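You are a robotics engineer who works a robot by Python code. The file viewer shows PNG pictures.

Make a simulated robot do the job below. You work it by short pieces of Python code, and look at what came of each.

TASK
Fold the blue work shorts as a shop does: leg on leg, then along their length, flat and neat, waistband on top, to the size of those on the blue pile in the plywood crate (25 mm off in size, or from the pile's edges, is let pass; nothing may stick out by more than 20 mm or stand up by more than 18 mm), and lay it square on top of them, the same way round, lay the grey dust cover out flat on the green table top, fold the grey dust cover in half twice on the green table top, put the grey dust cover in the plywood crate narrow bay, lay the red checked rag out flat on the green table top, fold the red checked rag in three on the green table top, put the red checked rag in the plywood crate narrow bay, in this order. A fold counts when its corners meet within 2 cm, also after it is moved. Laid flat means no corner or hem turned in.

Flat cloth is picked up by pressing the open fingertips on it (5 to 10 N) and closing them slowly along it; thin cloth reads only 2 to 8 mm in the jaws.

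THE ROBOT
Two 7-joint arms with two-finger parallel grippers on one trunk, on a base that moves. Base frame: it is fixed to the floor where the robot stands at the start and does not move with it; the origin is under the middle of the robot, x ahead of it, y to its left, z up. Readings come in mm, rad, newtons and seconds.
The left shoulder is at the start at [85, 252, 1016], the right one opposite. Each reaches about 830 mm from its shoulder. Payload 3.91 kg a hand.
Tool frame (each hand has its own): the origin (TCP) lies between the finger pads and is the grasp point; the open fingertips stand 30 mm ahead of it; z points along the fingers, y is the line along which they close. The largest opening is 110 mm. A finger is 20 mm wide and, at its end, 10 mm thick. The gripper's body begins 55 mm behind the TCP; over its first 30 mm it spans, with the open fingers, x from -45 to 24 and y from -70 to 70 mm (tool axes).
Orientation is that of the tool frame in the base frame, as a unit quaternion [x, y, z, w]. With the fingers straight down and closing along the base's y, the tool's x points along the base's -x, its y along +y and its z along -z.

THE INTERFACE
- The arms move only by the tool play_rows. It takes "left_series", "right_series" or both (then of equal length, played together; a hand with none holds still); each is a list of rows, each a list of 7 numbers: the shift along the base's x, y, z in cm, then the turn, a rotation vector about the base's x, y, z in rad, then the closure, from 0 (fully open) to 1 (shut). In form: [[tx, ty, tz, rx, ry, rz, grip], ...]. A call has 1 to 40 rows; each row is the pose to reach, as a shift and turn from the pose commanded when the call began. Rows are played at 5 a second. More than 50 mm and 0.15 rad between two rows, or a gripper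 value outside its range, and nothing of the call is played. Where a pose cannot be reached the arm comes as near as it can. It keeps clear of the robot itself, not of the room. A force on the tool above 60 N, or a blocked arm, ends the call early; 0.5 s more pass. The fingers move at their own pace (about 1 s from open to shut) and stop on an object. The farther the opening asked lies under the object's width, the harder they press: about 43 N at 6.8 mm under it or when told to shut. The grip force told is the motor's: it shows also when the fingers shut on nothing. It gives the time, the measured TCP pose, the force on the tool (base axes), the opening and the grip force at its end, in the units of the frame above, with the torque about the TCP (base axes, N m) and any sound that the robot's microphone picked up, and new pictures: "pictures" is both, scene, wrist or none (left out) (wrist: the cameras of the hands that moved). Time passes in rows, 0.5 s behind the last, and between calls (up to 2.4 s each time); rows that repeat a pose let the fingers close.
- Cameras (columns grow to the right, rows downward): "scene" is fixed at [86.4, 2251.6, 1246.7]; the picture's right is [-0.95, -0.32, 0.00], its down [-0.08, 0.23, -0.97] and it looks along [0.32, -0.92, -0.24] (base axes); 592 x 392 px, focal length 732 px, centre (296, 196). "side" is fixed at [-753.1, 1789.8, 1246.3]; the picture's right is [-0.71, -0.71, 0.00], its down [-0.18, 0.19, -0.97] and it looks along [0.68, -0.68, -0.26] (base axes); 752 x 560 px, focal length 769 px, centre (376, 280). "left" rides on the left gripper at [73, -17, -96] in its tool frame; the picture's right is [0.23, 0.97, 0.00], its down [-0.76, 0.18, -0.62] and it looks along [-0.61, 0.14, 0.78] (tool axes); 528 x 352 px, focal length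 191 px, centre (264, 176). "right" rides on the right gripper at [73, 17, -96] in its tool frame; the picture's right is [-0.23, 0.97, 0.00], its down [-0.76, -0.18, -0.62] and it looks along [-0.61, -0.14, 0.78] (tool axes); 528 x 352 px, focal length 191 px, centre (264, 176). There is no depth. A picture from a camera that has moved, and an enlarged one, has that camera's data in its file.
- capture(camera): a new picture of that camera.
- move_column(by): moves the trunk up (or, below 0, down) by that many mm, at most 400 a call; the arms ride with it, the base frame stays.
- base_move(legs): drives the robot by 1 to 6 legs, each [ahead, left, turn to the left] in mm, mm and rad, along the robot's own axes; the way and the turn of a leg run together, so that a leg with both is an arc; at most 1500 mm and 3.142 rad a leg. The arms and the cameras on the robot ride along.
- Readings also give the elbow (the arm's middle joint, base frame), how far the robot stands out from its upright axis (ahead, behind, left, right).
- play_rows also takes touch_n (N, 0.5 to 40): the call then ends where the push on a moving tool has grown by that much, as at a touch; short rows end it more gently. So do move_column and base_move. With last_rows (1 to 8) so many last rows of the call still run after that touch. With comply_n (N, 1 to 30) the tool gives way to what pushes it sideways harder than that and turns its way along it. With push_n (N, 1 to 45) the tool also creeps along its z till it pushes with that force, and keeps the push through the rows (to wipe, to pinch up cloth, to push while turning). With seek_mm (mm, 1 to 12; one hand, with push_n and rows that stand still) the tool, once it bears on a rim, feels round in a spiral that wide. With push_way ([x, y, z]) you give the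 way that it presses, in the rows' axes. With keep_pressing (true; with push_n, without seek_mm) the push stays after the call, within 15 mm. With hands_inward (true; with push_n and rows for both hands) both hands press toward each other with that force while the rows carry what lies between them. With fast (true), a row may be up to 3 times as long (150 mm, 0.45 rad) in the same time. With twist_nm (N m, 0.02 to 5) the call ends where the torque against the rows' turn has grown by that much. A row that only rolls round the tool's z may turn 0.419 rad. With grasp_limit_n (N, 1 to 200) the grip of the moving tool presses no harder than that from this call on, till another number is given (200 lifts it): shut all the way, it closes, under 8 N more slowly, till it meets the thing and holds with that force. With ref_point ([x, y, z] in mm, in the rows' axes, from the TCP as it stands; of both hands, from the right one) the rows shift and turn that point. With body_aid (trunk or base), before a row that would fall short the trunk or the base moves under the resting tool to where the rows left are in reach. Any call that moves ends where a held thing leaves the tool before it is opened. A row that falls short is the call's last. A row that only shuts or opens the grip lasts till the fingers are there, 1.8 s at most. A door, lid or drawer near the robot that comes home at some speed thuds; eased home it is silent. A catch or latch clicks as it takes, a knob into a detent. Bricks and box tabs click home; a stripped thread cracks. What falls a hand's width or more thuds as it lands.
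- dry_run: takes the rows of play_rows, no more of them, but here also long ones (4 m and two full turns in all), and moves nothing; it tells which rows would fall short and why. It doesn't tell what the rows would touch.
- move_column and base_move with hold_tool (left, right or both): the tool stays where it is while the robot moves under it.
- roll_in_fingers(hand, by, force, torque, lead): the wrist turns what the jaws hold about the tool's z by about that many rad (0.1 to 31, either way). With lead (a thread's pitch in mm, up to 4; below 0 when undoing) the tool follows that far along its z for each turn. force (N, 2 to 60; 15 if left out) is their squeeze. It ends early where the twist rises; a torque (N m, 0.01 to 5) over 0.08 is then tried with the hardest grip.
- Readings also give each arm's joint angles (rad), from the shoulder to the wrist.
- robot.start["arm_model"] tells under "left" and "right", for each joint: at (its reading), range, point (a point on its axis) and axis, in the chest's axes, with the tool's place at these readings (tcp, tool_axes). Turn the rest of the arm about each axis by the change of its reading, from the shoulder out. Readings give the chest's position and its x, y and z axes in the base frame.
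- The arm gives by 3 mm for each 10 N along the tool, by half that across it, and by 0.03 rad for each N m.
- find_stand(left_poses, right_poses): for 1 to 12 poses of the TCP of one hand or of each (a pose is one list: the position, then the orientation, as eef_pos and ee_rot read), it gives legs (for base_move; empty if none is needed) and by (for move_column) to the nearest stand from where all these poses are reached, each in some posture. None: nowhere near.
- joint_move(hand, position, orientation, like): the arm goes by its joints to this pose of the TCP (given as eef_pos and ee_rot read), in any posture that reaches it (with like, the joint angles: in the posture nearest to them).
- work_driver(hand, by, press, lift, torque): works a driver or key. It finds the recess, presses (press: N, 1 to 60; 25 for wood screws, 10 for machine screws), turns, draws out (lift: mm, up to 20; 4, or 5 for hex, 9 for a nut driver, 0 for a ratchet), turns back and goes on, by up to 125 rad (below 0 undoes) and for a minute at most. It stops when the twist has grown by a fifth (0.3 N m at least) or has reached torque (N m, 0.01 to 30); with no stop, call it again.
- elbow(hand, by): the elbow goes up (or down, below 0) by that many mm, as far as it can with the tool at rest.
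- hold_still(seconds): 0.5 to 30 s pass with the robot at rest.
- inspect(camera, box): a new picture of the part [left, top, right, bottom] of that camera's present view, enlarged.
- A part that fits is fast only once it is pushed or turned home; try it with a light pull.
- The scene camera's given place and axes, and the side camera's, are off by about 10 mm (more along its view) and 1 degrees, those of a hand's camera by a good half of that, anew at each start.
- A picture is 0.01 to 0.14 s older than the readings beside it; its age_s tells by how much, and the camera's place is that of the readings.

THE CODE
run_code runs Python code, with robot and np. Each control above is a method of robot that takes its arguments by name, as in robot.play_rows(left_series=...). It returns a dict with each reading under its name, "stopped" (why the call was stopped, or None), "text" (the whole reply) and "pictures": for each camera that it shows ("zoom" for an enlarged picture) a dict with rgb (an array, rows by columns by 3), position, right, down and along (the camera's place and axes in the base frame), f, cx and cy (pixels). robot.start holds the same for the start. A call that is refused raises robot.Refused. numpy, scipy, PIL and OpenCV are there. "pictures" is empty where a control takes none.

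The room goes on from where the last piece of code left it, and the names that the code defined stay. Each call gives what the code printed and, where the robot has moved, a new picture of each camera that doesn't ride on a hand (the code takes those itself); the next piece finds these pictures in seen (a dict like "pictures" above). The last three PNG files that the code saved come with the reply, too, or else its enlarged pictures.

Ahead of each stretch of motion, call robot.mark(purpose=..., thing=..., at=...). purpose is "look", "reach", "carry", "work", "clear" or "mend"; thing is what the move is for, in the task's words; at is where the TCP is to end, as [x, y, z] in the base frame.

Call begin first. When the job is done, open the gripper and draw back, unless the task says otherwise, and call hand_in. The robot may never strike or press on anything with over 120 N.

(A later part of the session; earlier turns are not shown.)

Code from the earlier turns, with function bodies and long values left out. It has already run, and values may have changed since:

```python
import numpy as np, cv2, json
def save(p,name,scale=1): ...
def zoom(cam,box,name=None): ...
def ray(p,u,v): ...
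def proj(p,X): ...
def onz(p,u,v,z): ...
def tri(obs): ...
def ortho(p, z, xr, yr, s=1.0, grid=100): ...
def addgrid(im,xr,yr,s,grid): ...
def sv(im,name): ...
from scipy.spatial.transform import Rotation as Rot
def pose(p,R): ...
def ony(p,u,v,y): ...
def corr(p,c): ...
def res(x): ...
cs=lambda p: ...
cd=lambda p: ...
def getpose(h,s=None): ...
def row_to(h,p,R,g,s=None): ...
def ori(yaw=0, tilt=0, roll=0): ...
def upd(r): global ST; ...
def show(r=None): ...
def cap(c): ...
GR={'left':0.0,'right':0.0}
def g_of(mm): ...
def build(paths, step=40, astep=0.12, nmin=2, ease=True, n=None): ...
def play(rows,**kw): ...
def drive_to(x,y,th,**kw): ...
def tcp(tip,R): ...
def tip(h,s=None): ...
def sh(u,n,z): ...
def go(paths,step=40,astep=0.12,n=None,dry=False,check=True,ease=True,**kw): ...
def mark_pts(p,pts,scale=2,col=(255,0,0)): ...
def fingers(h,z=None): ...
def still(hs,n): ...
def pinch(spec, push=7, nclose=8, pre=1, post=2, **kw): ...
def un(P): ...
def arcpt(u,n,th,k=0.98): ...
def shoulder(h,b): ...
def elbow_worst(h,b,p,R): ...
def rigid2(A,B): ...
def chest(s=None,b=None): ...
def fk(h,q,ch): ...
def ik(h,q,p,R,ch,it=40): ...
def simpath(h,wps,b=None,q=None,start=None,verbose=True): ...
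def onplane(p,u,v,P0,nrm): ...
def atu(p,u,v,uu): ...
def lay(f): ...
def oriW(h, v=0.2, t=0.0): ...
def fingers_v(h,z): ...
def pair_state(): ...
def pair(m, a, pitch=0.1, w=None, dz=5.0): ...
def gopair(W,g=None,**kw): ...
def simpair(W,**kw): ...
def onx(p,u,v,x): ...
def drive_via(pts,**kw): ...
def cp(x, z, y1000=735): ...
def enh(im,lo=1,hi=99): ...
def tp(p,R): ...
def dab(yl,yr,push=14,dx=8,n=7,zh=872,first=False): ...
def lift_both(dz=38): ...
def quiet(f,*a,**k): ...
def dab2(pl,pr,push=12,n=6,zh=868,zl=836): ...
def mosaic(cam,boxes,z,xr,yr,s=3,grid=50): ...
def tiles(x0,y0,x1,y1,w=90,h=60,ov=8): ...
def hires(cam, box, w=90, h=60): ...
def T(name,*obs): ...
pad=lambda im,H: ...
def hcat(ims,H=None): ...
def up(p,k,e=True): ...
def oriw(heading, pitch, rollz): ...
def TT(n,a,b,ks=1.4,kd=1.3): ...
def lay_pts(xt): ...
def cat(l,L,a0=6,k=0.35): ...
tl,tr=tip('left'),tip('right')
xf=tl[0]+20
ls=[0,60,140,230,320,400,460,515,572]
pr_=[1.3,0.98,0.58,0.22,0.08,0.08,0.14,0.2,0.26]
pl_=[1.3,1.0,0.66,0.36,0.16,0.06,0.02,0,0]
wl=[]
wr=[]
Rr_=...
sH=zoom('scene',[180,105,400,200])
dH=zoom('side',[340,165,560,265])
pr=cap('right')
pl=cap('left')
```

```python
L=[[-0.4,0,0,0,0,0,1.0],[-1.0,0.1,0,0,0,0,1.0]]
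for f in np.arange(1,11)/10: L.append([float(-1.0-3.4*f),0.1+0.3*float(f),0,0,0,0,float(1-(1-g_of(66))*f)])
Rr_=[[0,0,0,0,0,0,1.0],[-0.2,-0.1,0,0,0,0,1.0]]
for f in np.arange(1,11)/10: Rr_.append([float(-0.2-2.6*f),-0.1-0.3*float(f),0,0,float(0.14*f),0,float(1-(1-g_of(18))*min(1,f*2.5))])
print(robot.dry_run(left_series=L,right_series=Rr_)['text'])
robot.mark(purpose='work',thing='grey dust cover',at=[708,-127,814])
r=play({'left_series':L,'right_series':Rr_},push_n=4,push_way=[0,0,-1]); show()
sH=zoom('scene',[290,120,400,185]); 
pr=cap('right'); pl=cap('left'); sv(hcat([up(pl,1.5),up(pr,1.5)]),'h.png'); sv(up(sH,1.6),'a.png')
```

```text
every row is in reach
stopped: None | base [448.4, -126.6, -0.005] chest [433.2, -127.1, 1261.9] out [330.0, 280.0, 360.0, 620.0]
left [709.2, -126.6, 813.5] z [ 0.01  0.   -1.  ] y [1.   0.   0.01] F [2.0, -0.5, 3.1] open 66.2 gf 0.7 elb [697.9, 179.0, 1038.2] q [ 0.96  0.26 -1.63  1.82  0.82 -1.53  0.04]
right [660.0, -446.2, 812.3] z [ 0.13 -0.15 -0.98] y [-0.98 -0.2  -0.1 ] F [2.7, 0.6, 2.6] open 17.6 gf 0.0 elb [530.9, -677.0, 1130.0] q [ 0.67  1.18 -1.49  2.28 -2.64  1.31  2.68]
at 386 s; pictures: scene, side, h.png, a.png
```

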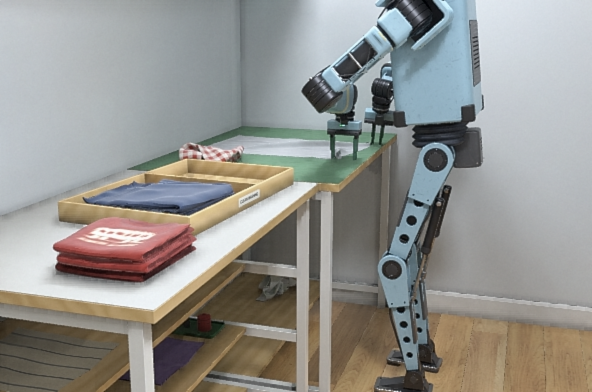

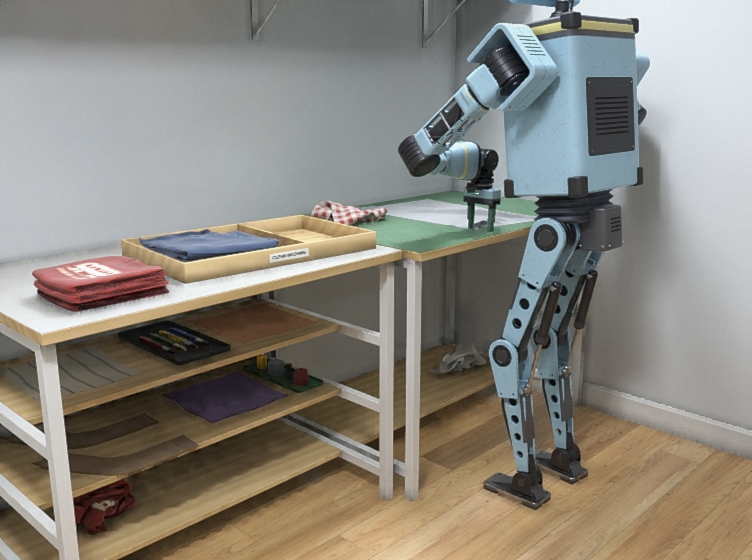

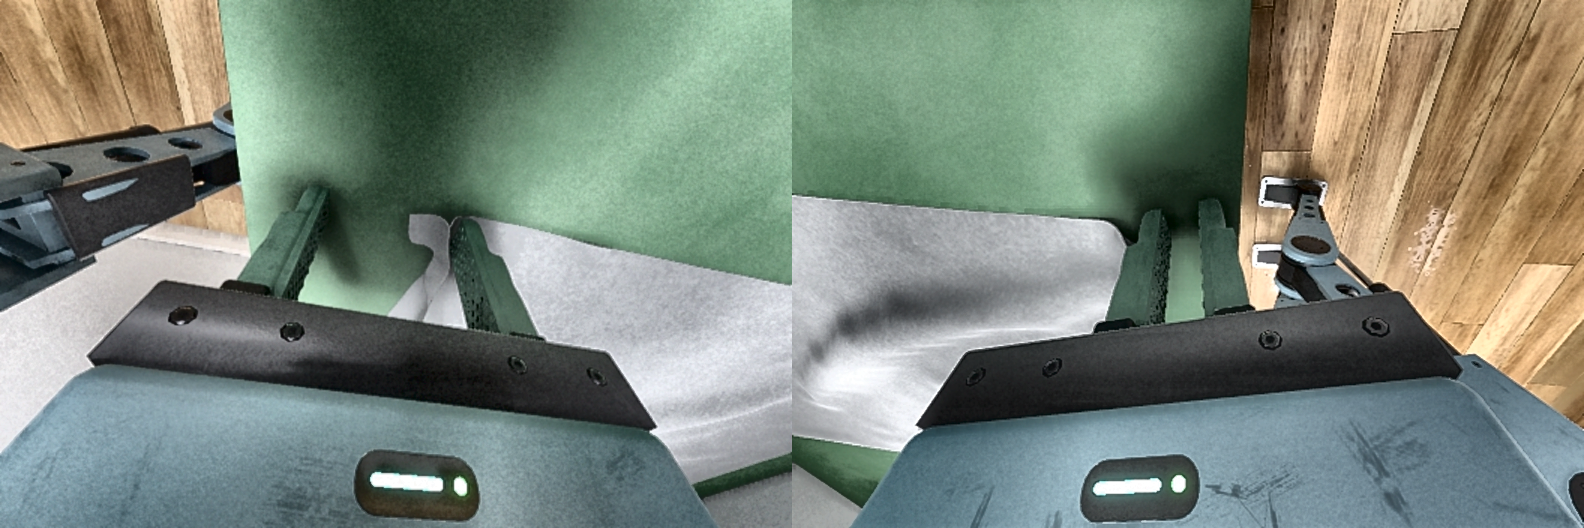

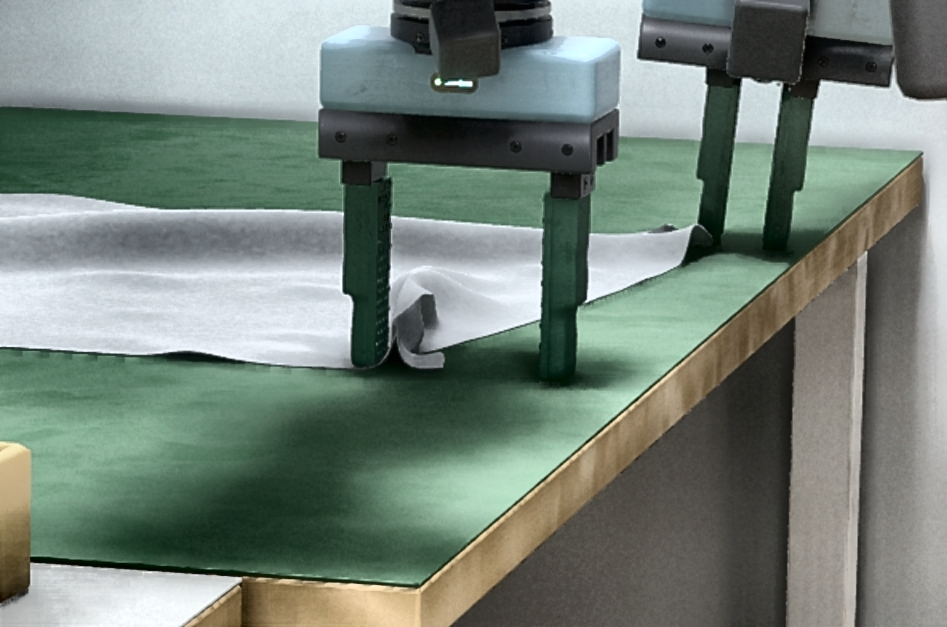

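```python
cl=hires('left',[240,120,360,220],w=120,h=80); cr=hires('right',[170,125,290,225],w=120,h=80)
sv(hcat([up(cl,1.4),up(cr,1.4)]),'a.png')
sv(hcat([enh(ortho(cl,783,(680,800),(-210,-90),6,10)),enh(ortho(cr,781,(640,760),(-480,-360),6,10))]),'o.png')
s1=zoom('scene',[325,142,355,162]); s2=zoom('scene',[355,133,385,153]); sv(hcat([up(s1,1.2),up(s2,1.2)]),'b.png')
```

```text
at 386 s; pictures: a.png, o.png, b.png
```

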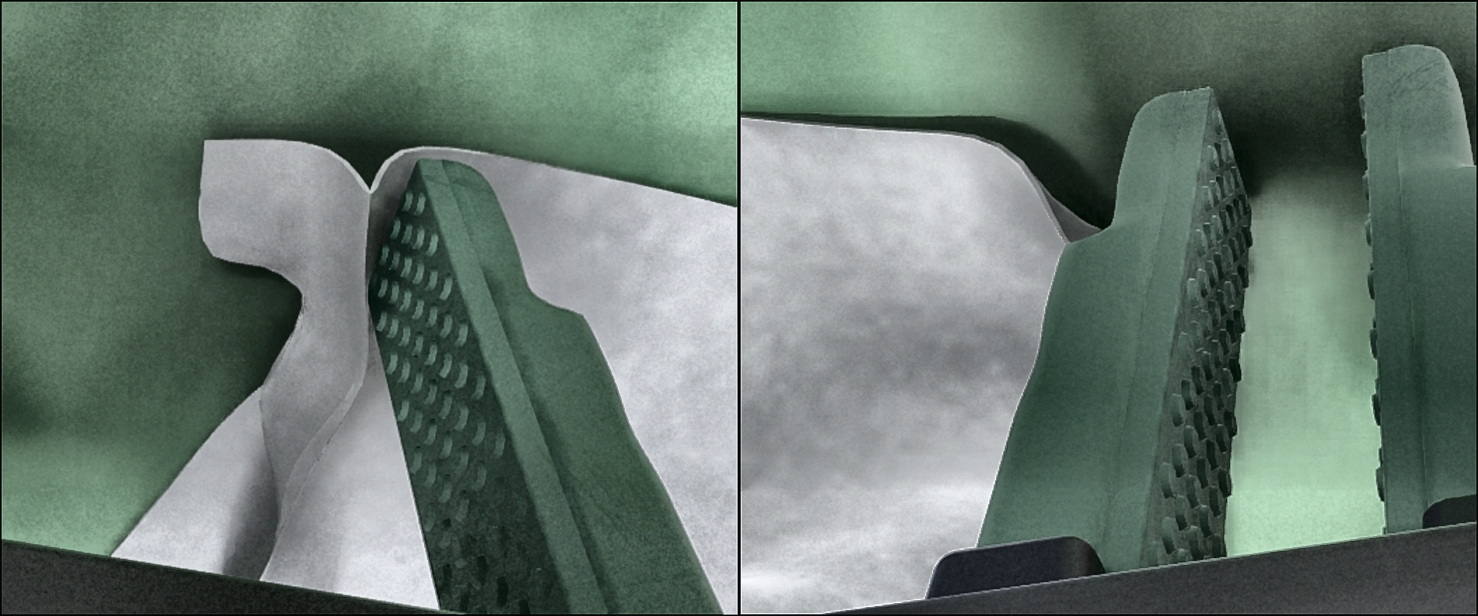

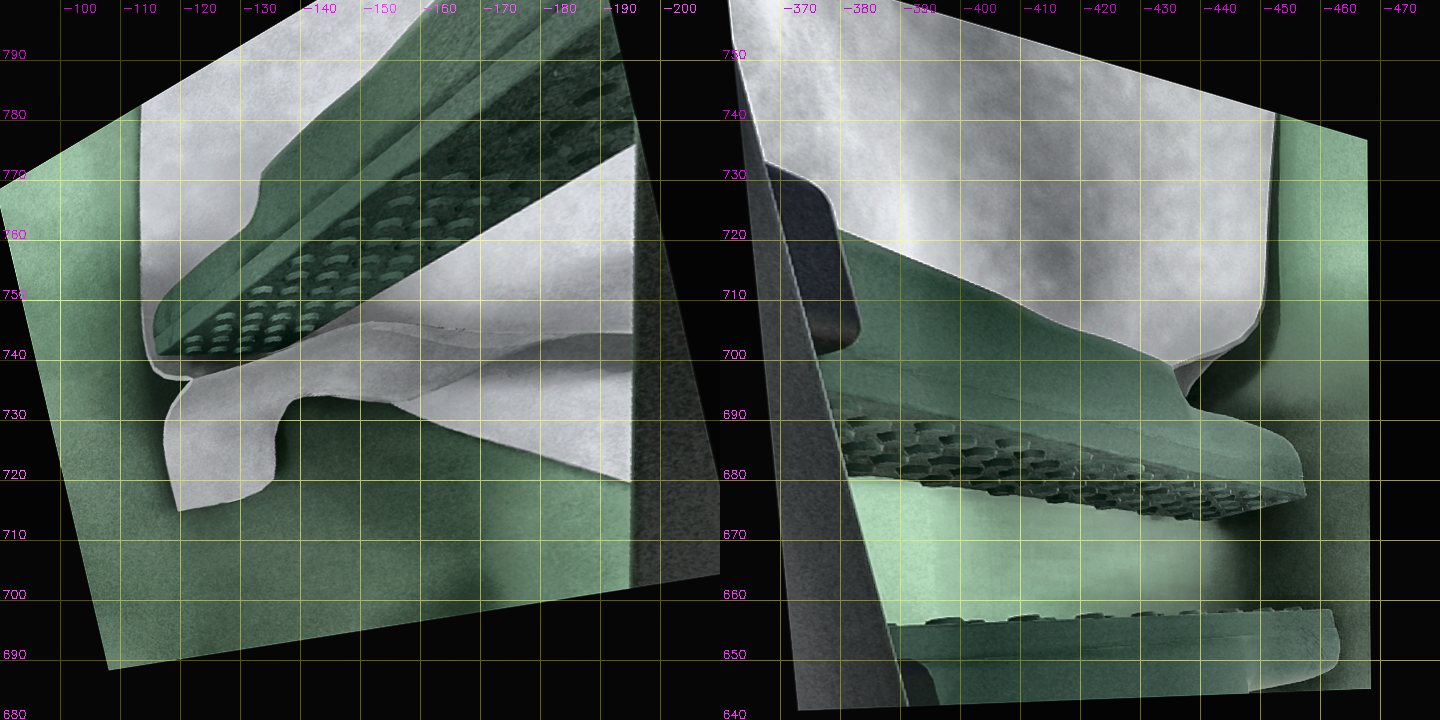

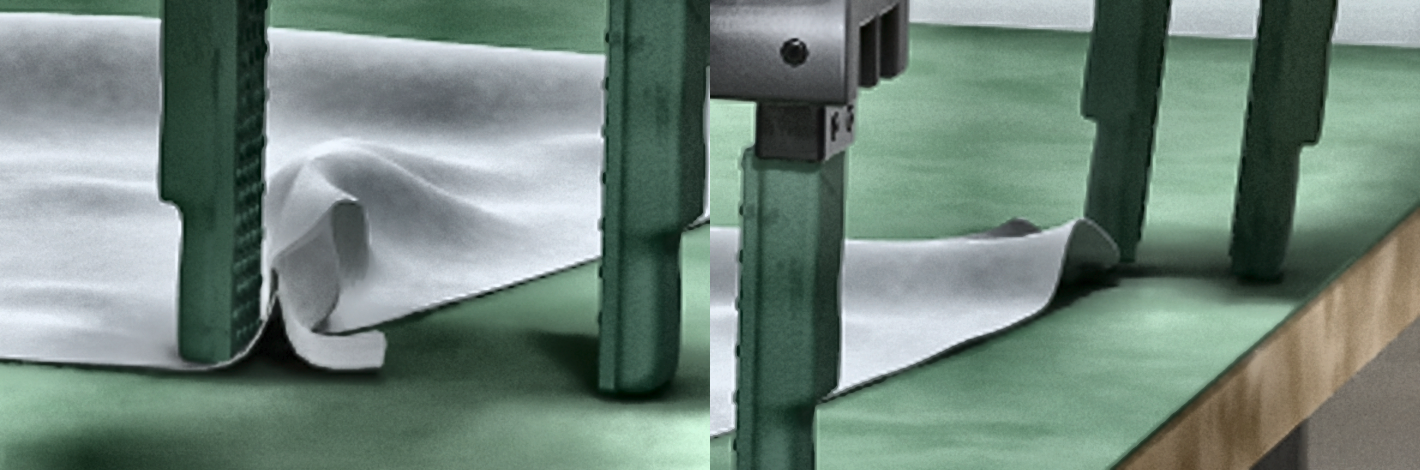

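```python
RLs=ori(-1.57); RRs=Rot.from_rotvec([-0.12,0,0])*oriw(0,0.0,-4.45)
tl,tr=tip('left'),tip('right')
wl=[(tcp(tl+[2,0,30],RLs),RLs,g_of(60)),(tcp([720,-126,822],RLs),RLs,1.0)]
wr=[(tcp(tr+[2,0,26],RRs),RRs,g_of(14)),(tcp([700,-440,822],RRs),RRs,1.0)]
simpath('right',[(p,R) for p,R,g in wr])
robot.mark(purpose='work',thing='grey dust cover',at=[724,-126,814])
go({'left':wl,'right':wr},n=7)
cl=hires('left',[190,70,370,190],w=180,h=120); cr=hires('right',[160,70,340,190],w=180,h=120)
sv(hcat([up(cl,1.4),up(cr,1.4)]),'a.png')
sv(hcat([enh(ortho(cl,783,(680,800),(-210,-90),6,10)),enh(ortho(cr,783,(650,770),(-480,-360),6,10))]),'o.png')
s1=zoom('scene',[320,130,390,175]); sv(up(s1,2),'b.png')
```

```text
right q [ 0.83  1.15 -1.41  2.24 -2.3   1.42  2.47] min margin 0.22 j4 err 0 elbow [ 561. -671. 1138.] min y -680 z 1138
stopped: None | base [448.4, -126.7, -0.005] chest [433.0, -127.3, 1261.9] out [340.0, 280.0, 360.0, 610.0]
left [718.7, -125.4, 850.7] z [-0.01 -0.   -1.  ] y [ 1.    0.   -0.01] F [-0.4, -0.5, 0.3] open 0.0 gf 32.9 elb [709.0, 182.8, 1052.0] q [ 1.01  0.27 -1.57  1.88  0.89 -1.59  0.04]
right [698.4, -436.3, 850.5] z [-0.   -0.12 -0.99] y [-0.96 -0.26  0.04] F [0.1, 0.1, 0.3] open 0.0 gf 32.7 elb [558.9, -670.8, 1136.0] q [ 0.81  1.14 -1.39  2.24 -2.3   1.42  2.47]
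at 389 s; pictures: scene, side, a.png, o.png, b.png
```

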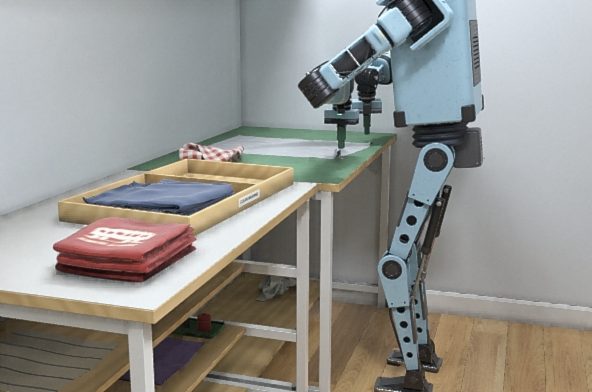

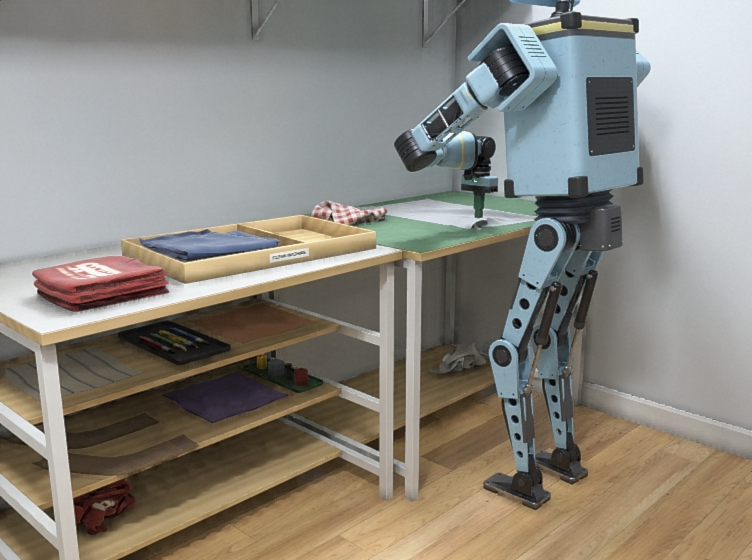

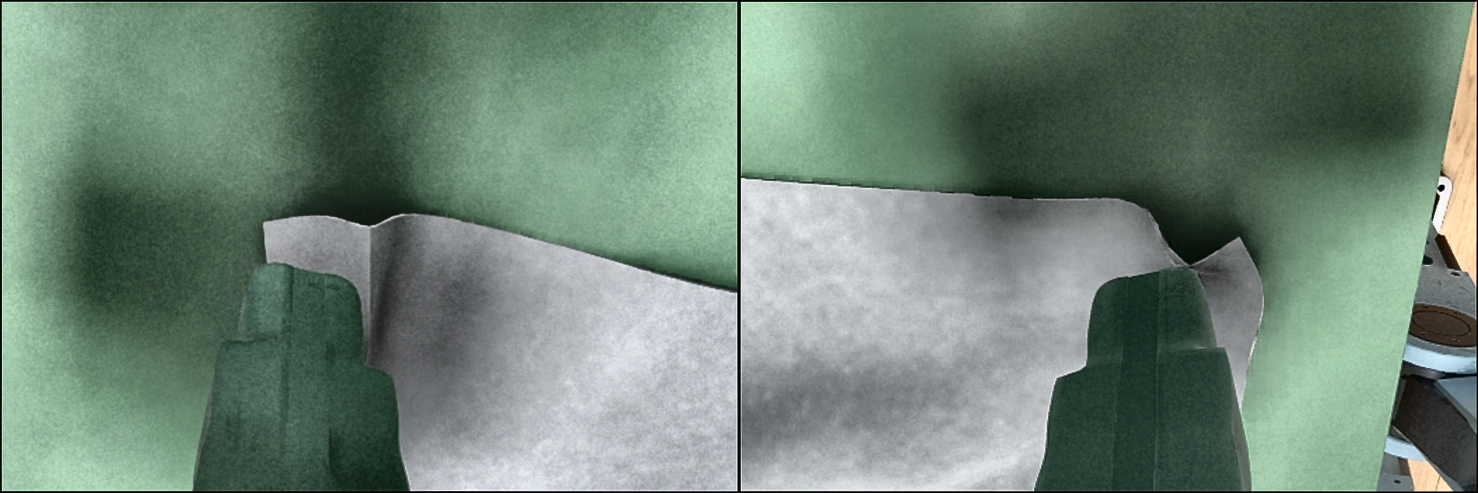

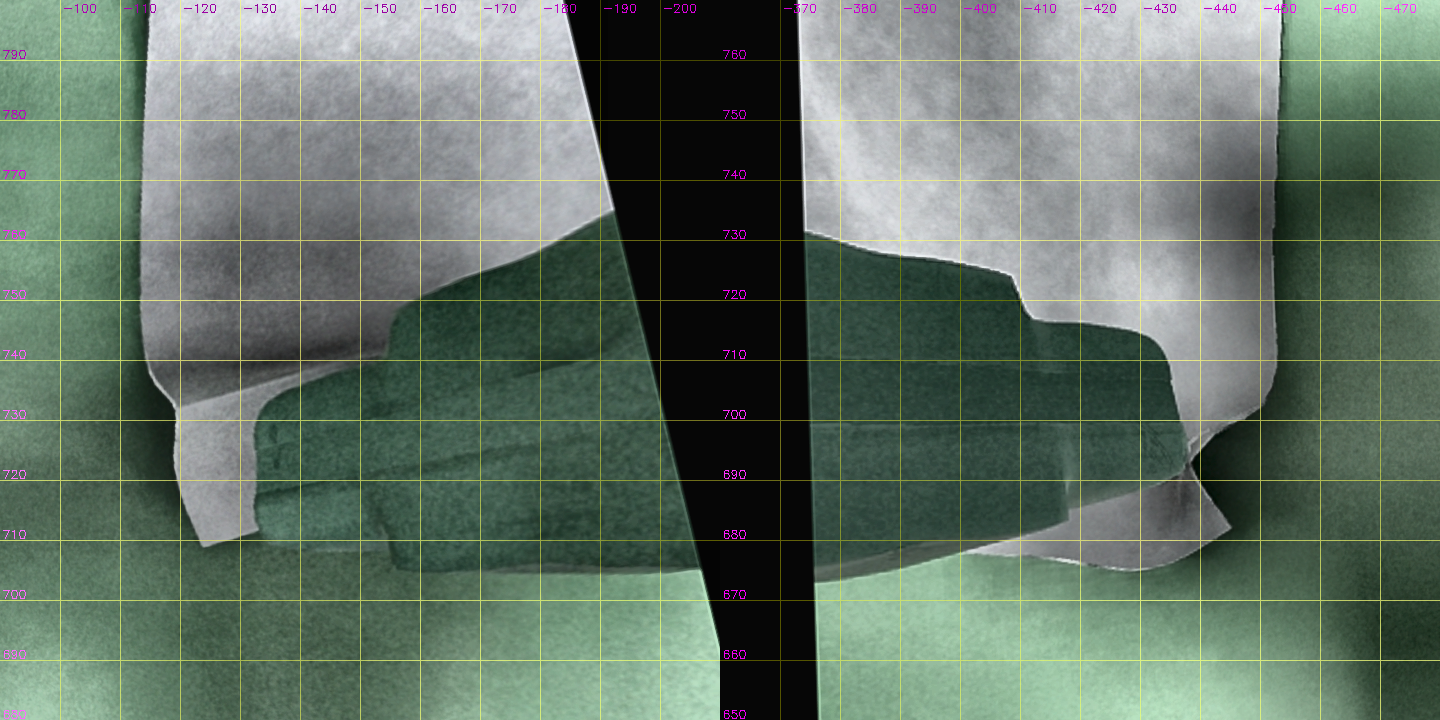

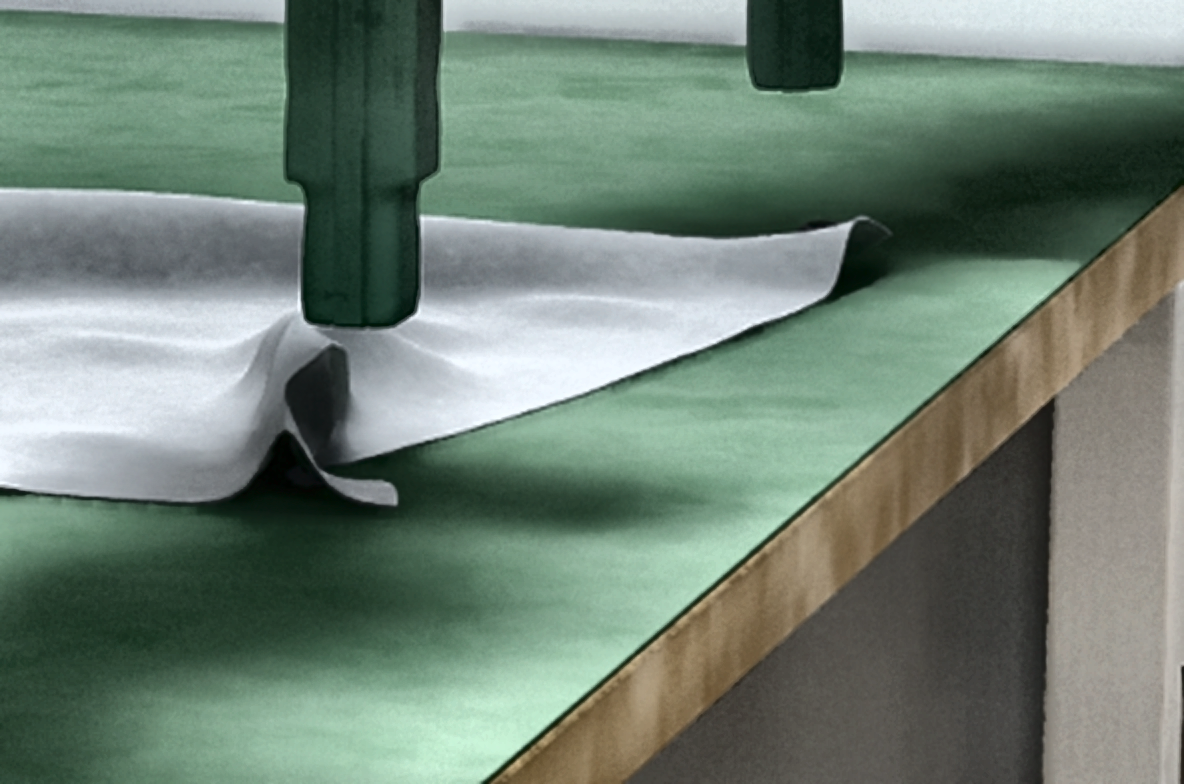

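```python
robot.mark(purpose='work',thing='grey dust cover',at=[688,-116,814])
go({'left':[tp([716,-125,802],RLs),tp([719,-127,787],RLs)],'right':[tp([686,-438,803],RRs),tp([684,-438,786],RRs)]},n=5)
def stroke(spec,push=6,n=12,pre=3):
    rows={}
    for h,d in spec.items():
        d=np.array(d,float); rows[h+'_series']=[[0,0,0,0,0,0,GR[h]]]*pre+[[*map(float,d*f/10),0,0,0,GR[h]] for f in np.arange(1,n+1)/n]
    r=play(rows,push_n=push,push_way=[0,0,-1]); show(); return r
stroke({'left':[-32,11,0],'right':[-16,-16,0]},n=12)
cl=hires('left',[190,70,370,190],w=180,h=120); cr=hires('right',[160,70,340,190],w=180,h=120)
sv(hcat([up(cl,1.4),up(cr,1.4)]),'a.png')
s1=zoom('scene',[320,130,390,175]); sv(up(s1,2),'b.png')
```

```text
stopped: None | base [448.4, -126.7, -0.005] chest [433.0, -127.3, 1261.9] out [330.0, 280.0, 360.0, 610.0]
left [719.1, -126.9, 817.5] z [-0.01 -0.   -1.  ] y [ 1.   -0.01 -0.01] F [-0.2, -0.6, 0.6] open 0.0 gf 32.9 elb [699.9, 180.0, 1040.9] q [ 0.97  0.26 -1.61  1.8   0.84 -1.52  0.  ]
right [684.7, -435.0, 816.7] z [-0.   -0.13 -0.99] y [-0.97 -0.26  0.03] F [0.1, 0.2, 0.5] open 0.0 gf 33.5 elb [554.1, -664.9, 1120.8] q [ 0.74  1.11 -1.42  2.19 -2.4   1.37  2.49]
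stopped: None | base [448.4, -126.7, -0.005] chest [433.3, -127.0, 1262.0] out [310.0, 280.0, 380.0, 620.0]
left [690.0, -117.2, 813.4] z [ 0.01 -0.   -1.  ] y [ 1.   -0.    0.01] F [4.1, -1.9, 6.9] open 0.0 gf 33.5 elb [690.1, 190.9, 1032.1] q [ 0.93  0.29 -1.64  1.89  0.78 -1.54  0.07]
right [671.0, -449.0, 811.8] z [ 0.01 -0.12 -0.99] y [-0.97 -0.26  0.03] F [3.3, 2.5, 5.2] open 0.0 gf 33.7 elb [539.1, -675.1, 1130.0] q [ 0.7   1.17 -1.43  2.21 -2.43  1.31  2.49]
at 394 s; pictures: scene, side, a.png, b.png
```

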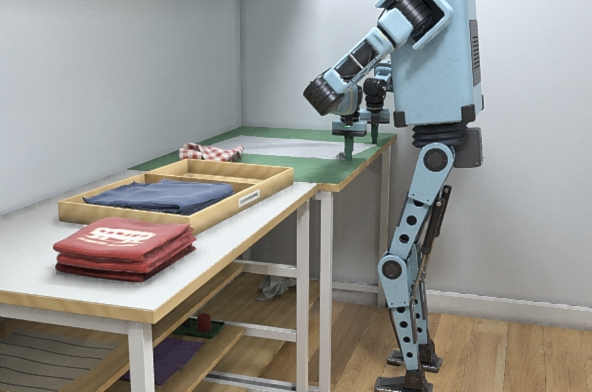

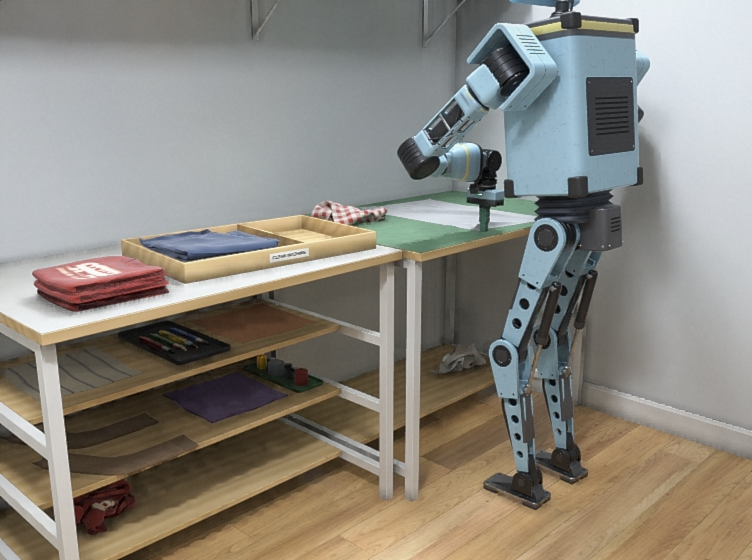

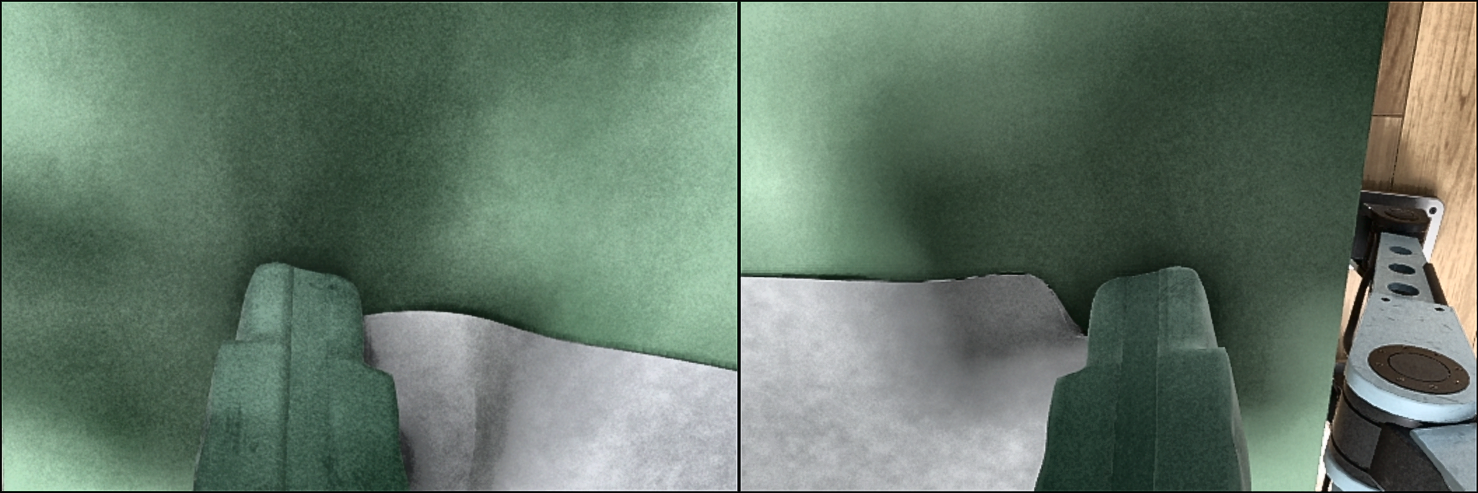

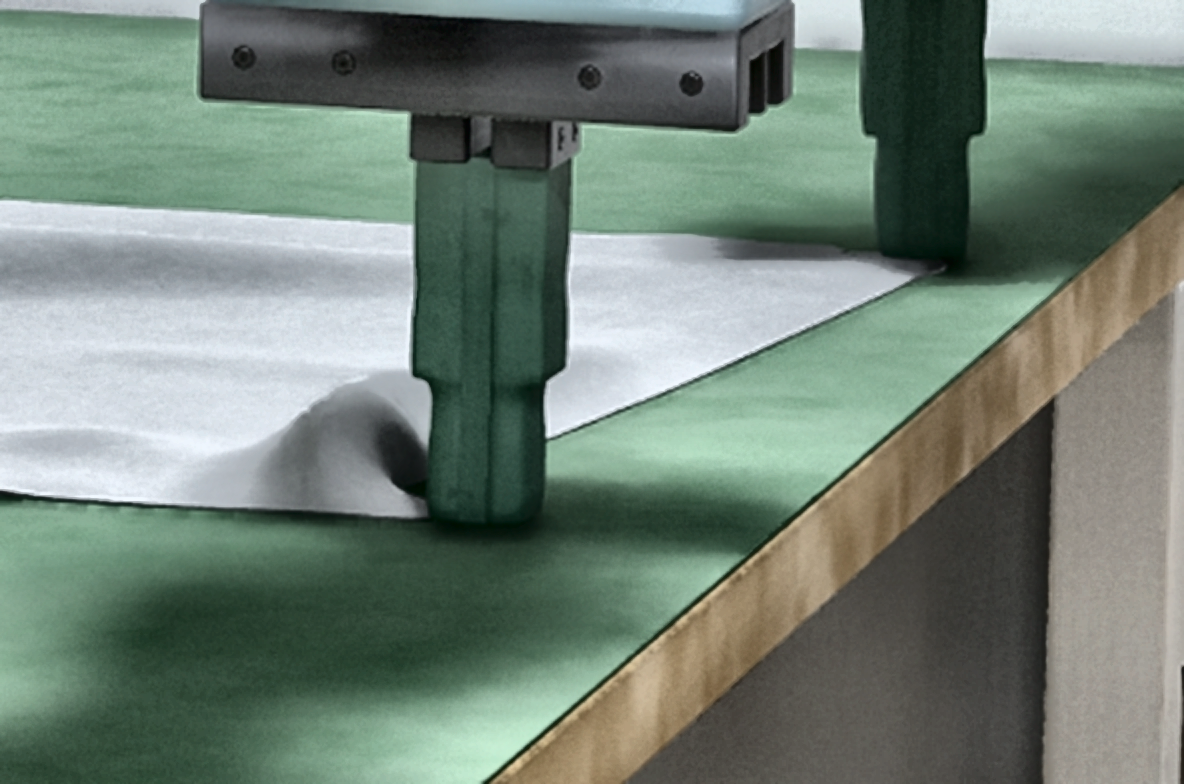

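```python
robot.mark(purpose='work',thing='grey dust cover',at=[686,-98,814])
stroke({'left':[-4,20,0]},n=8,pre=1,push=7)
tl,tr=tip('left'),tip('right')
robot.mark(purpose='reach',thing='grey dust cover',at=[965,-130,814])
go({'left':[tp(tl+[3,0,25],RLs),tp([735,-135,885],RLs)],'right':[tp(tr+[3,2,25],RRs),tp([735,-430,880],Rot.from_rotvec([-0.05,0,0])*ori(-4.3))]},step=25)
cl=hires('left',[130,30,430,200],w=176,h=117); cr=hires('right',[100,30,400,200],w=176,h=117)
sv(hcat([enh(ortho(cl,783,(650,830),(-260,-80),4,20)),enh(ortho(cr,783,(640,820),(-500,-320),4,20))]),'o.png')
s1=zoom('scene',[300,125,400,180]); sv(up(s1,2),'b.png')
```

```text
stopped: None | base [448.4, -126.6, -0.005] chest [433.1, -127.1, 1261.9] out [310.0, 280.0, 400.0, 620.0]
left [683.9, -97.5, 812.1] z [ 0.   -0.01 -1.  ] y [ 1.   -0.01  0.  ] F [1.1, -3.8, 4.4] open 0.0 gf 33.1 elb [685.0, 211.0, 1033.8] q [ 0.92  0.35 -1.65  1.95  0.77 -1.53  0.06]
right [670.6, -449.4, 811.9] z [ 0.01 -0.12 -0.99] y [-0.97 -0.26  0.03] F [2.8, 2.6, 5.1] open 0.0 gf 32.9 elb [539.1, -675.1, 1130.0] q [ 0.7   1.17 -1.43  2.21 -2.43  1.32  2.49]
stopped: None | base [448.4, -126.7, -0.005] chest [433.0, -127.3, 1261.9] out [360.0, 280.0, 360.0, 620.0]
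left [734.2, -133.3, 913.3] z [-0.  0. -1.] y [ 1.  0. -0.] F [0.1, -0.5, 0.2] open 0.0 gf 33.4 elb [727.0, 173.1, 1073.1] q [ 1.09  0.24 -1.47  1.94  1.   -1.72  0.06]
right [733.2, -430.0, 907.4] z [-0.   -0.05 -1.  ] y [-0.92 -0.4   0.03] F [0.1, 0.1, 0.2] open 0.0 gf 33.5 elb [569.0, -674.0, 1152.8] q [ 0.91  1.16 -1.27  2.26 -2.1   1.48  2.24]
at 399 s; pictures: scene, side, o.png, b.png
```

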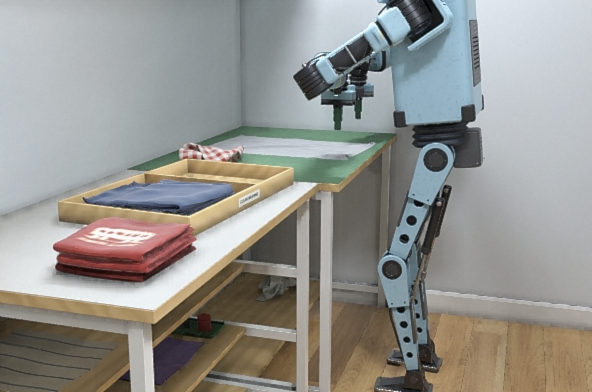

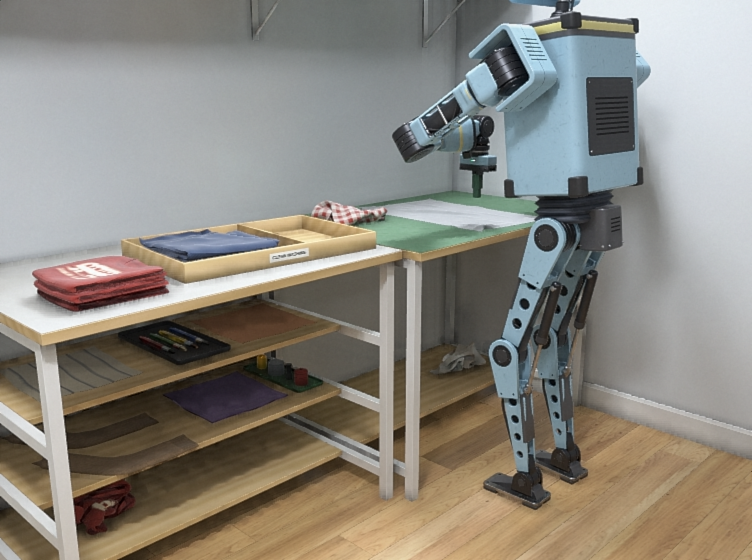

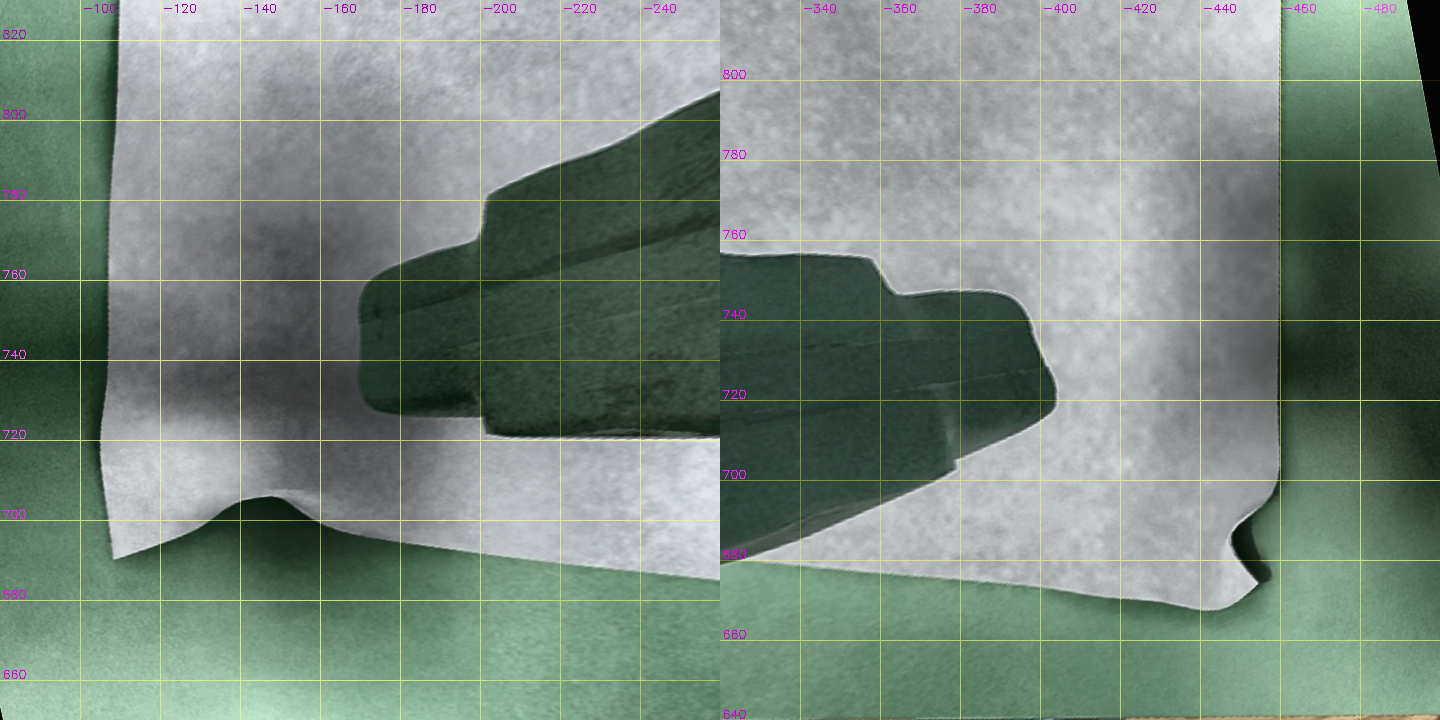

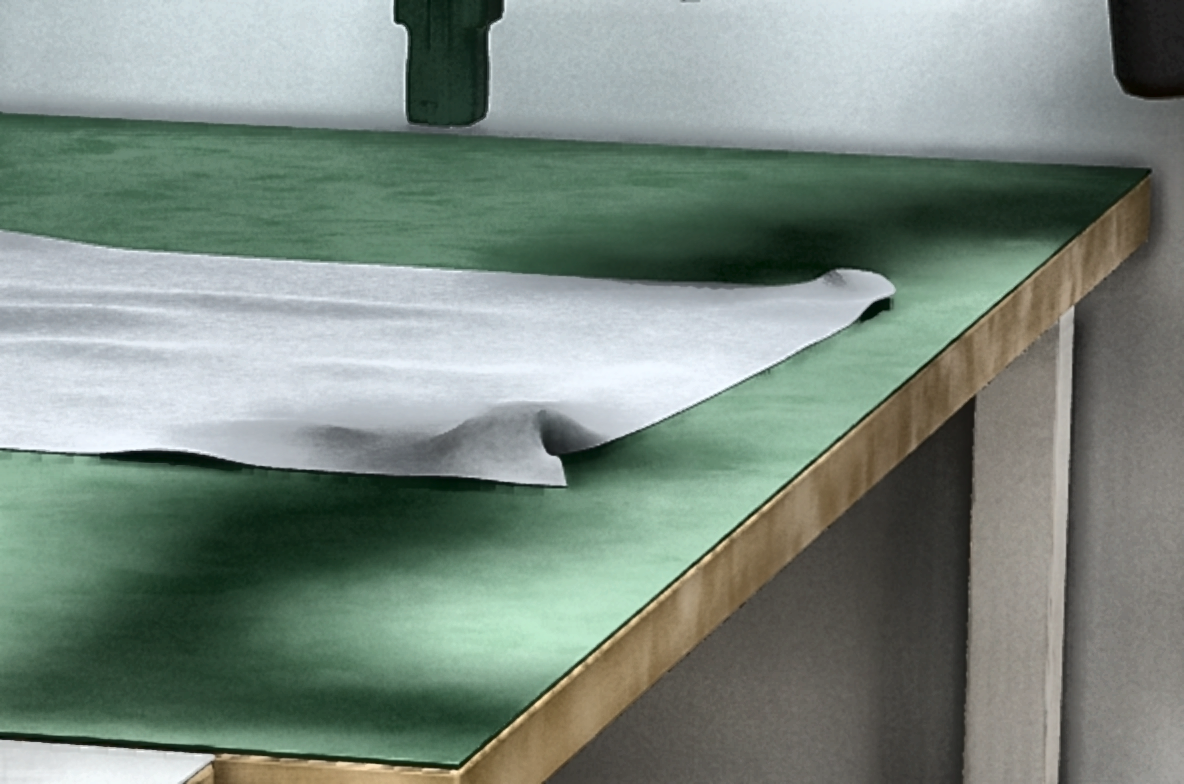

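```python
s1=hires('scene',[195,125,385,172],w=100,h=66); d1=hires('side',[370,190,545,240],w=125,h=93)
a=up(s1,1.35); b_=up(d1,1.44); W=max(a.shape[1],b_.shape[1])
pw=lambda im:np.hstack([im,np.zeros((im.shape[0],W-im.shape[1],3),np.uint8)])
sv(np.vstack([pw(a),pw(b_)]),'a.png'); print(a.shape,b_.shape)
pr=cap('right'); pl=cap('left'); sv(hcat([up(pl,1.5),up(pr,1.5)]),'h.png')
```

```text
(375, 1517, 3) (432, 1515, 3)
at 399 s; pictures: a.png, h.png
```

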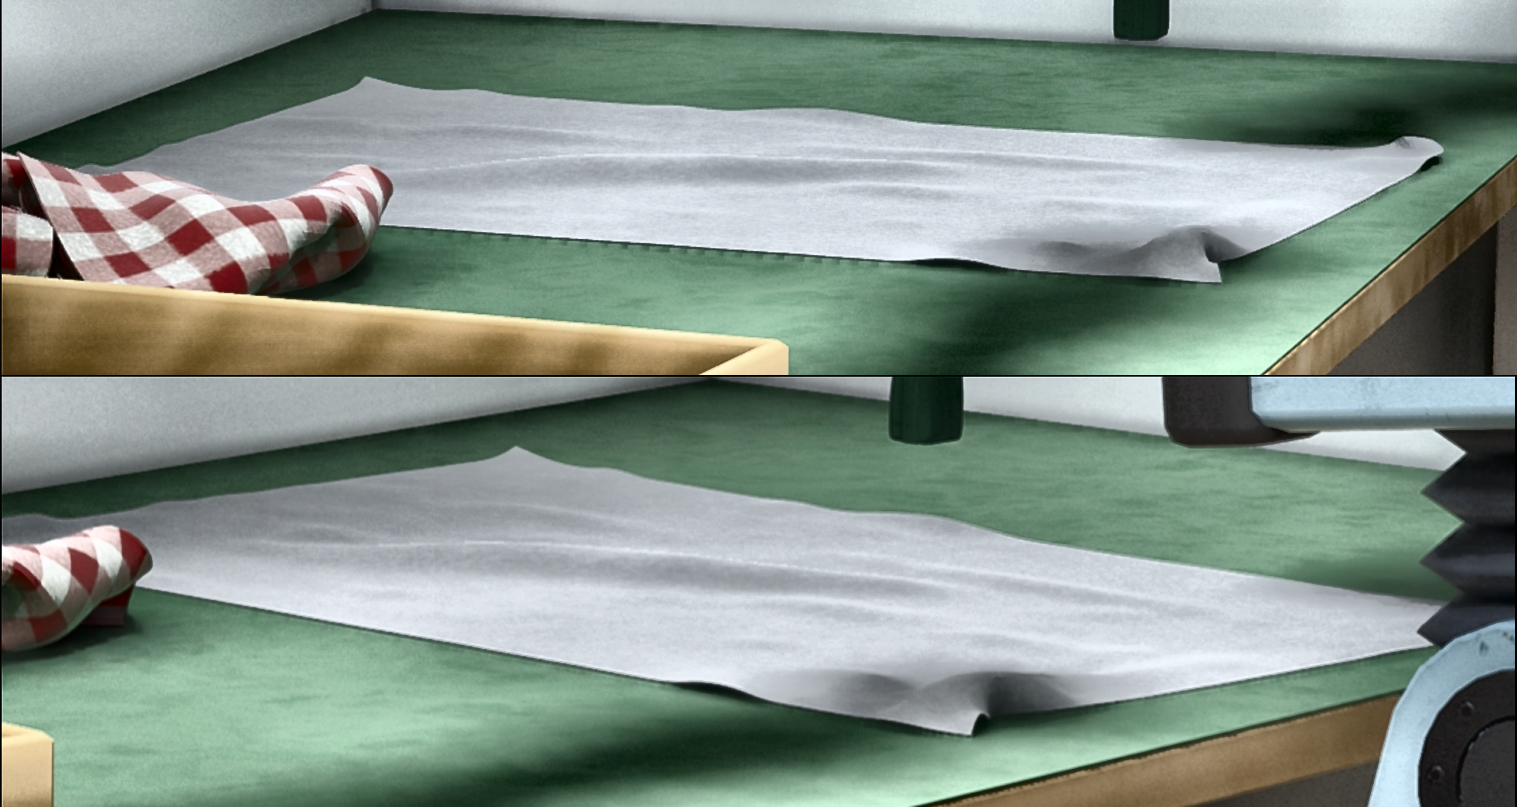

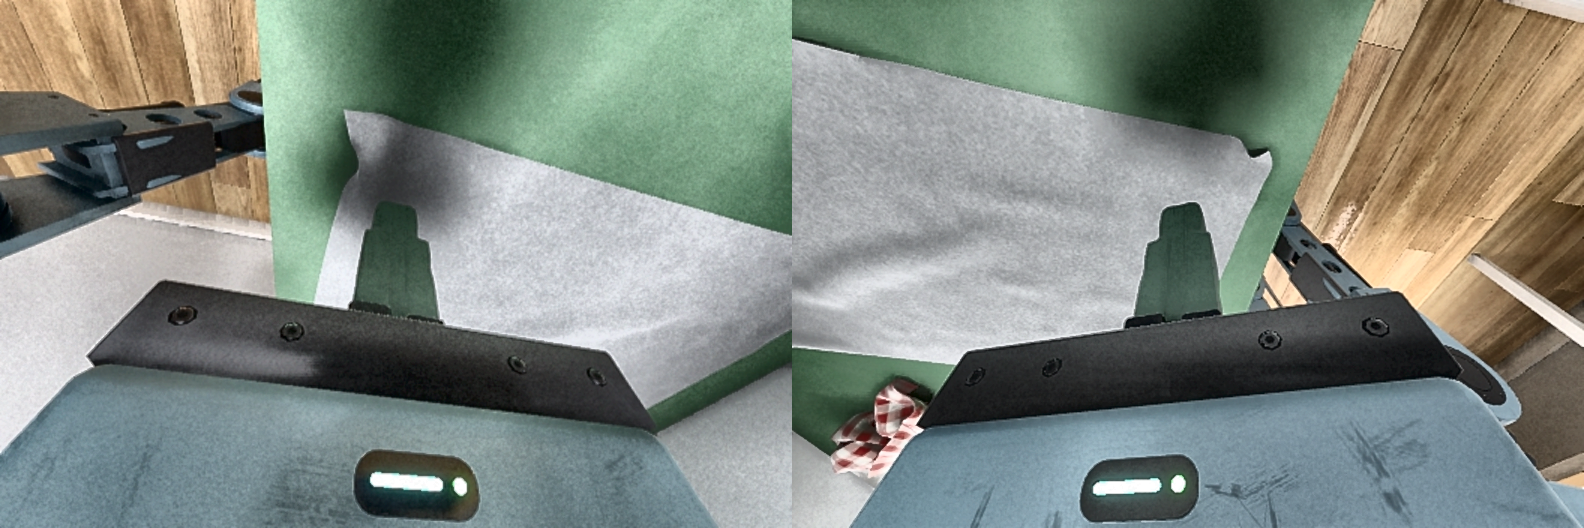

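```python
robot.mark(purpose='work',thing='grey dust cover',at=[705,-146,814])
RRs2=ori(-4.3)
go({'left':[tp([708,-146,820],RLs),tp([705,-146,788],RLs)],'right':[tp([688,-447,820],RRs2),tp([683,-449,787],RRs2)]},step=30)
r=play(still(['left','right'],6),push_n=12,push_way=[0,0,-1]); show()
tl,tr=tip('left'),tip('right')
robot.mark(purpose='reach',thing='grey dust cover',at=[965,-130,814])
go({'left':[tp(tl+[3,0,25],RLs),tp([790,-135,915],RLs)],'right':[tp(tr+[3,2,25],RRs2),tp([790,-435,910],ori(-3.9))]},step=32)
cl=hires('left',[100,10,400,200],w=176,h=117); cr=hires('right',[130,30,430,230],w=176,h=117)
sv(hcat([enh(ortho(cl,783,(650,830),(-260,-80),4,20)),enh(ortho(cr,783,(640,820),(-500,-320),4,20))]),'o.png')
s1=zoom('scene',[300,125,400,180]); sv(up(s1,2),'b.png')
```

```text
stopped: None | base [448.3, -126.7, -0.005] chest [431.5, -127.7, 1262.2] out [320.0, 280.0, 340.0, 620.0]
left [702.4, -149.9, 822.4] z [-0.01 -0.01 -1.  ] y [ 1.   -0.   -0.01] F [-5.5, -4.5, 12.6] open 0.0 gf 33.2 elb [697.0, 159.9, 1033.9] q [ 0.95  0.2  -1.6   1.8   0.82 -1.56  0.04]
right [683.5, -448.7, 818.1] z [-0. -0. -1.] y [-0.92 -0.4   0.01] F [0.1, 0.0, 0.2] open 0.0 gf 33.5 elb [536.1, -681.0, 1143.9] q [ 0.73  1.21 -1.4   2.18 -2.3   1.18  2.24]
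stopped: None | base [448.4, -126.6, -0.005] chest [432.0, -127.1, 1262.1] out [320.0, 280.0, 340.0, 620.0]
left [705.0, -146.3, 815.2] z [-0.  0. -1.] y [ 1.  0. -0.] F [-0.4, -0.6, -0.1] open 0.0 gf 32.8 elb [696.1, 159.9, 1032.0] q [ 0.94  0.2  -1.61  1.78  0.82 -1.55  0.04]
right [683.3, -448.2, 811.0] z [-0. -0. -1.] y [-0.92 -0.4   0.01] F [-2.7, -2.1, 11.9] open 0.0 gf 33.6 elb [537.1, -680.0, 1139.9] q [ 0.72  1.2  -1.41  2.16 -2.31  1.18  2.24]
stopped: None | base [448.4, -126.7, -0.005] chest [433.5, -127.5, 1261.4] out [410.0, 280.0, 350.0, 610.0]
left [790.0, -135.2, 945.3] z [-0.  0. -1.] y [ 1.  0. -0.] F [-0.2, -0.5, 0.1] open 0.0 gf 34.1 elb [742.9, 167.0, 1096.3] q [ 1.17  0.22 -1.38  1.81  1.08 -1.75 -0.07]
right [789.4, -435.3, 935.3] z [-0.  0. -1.] y [-0.69 -0.72 -0.  ] F [0.3, -0.1, 0.3] open 0.0 gf 33.2 elb [591.1, -668.9, 1166.1] q [ 1.06  1.13 -1.26  2.12 -1.94  1.47  1.72]
at 405 s; pictures: scene, side, o.png, b.png
```

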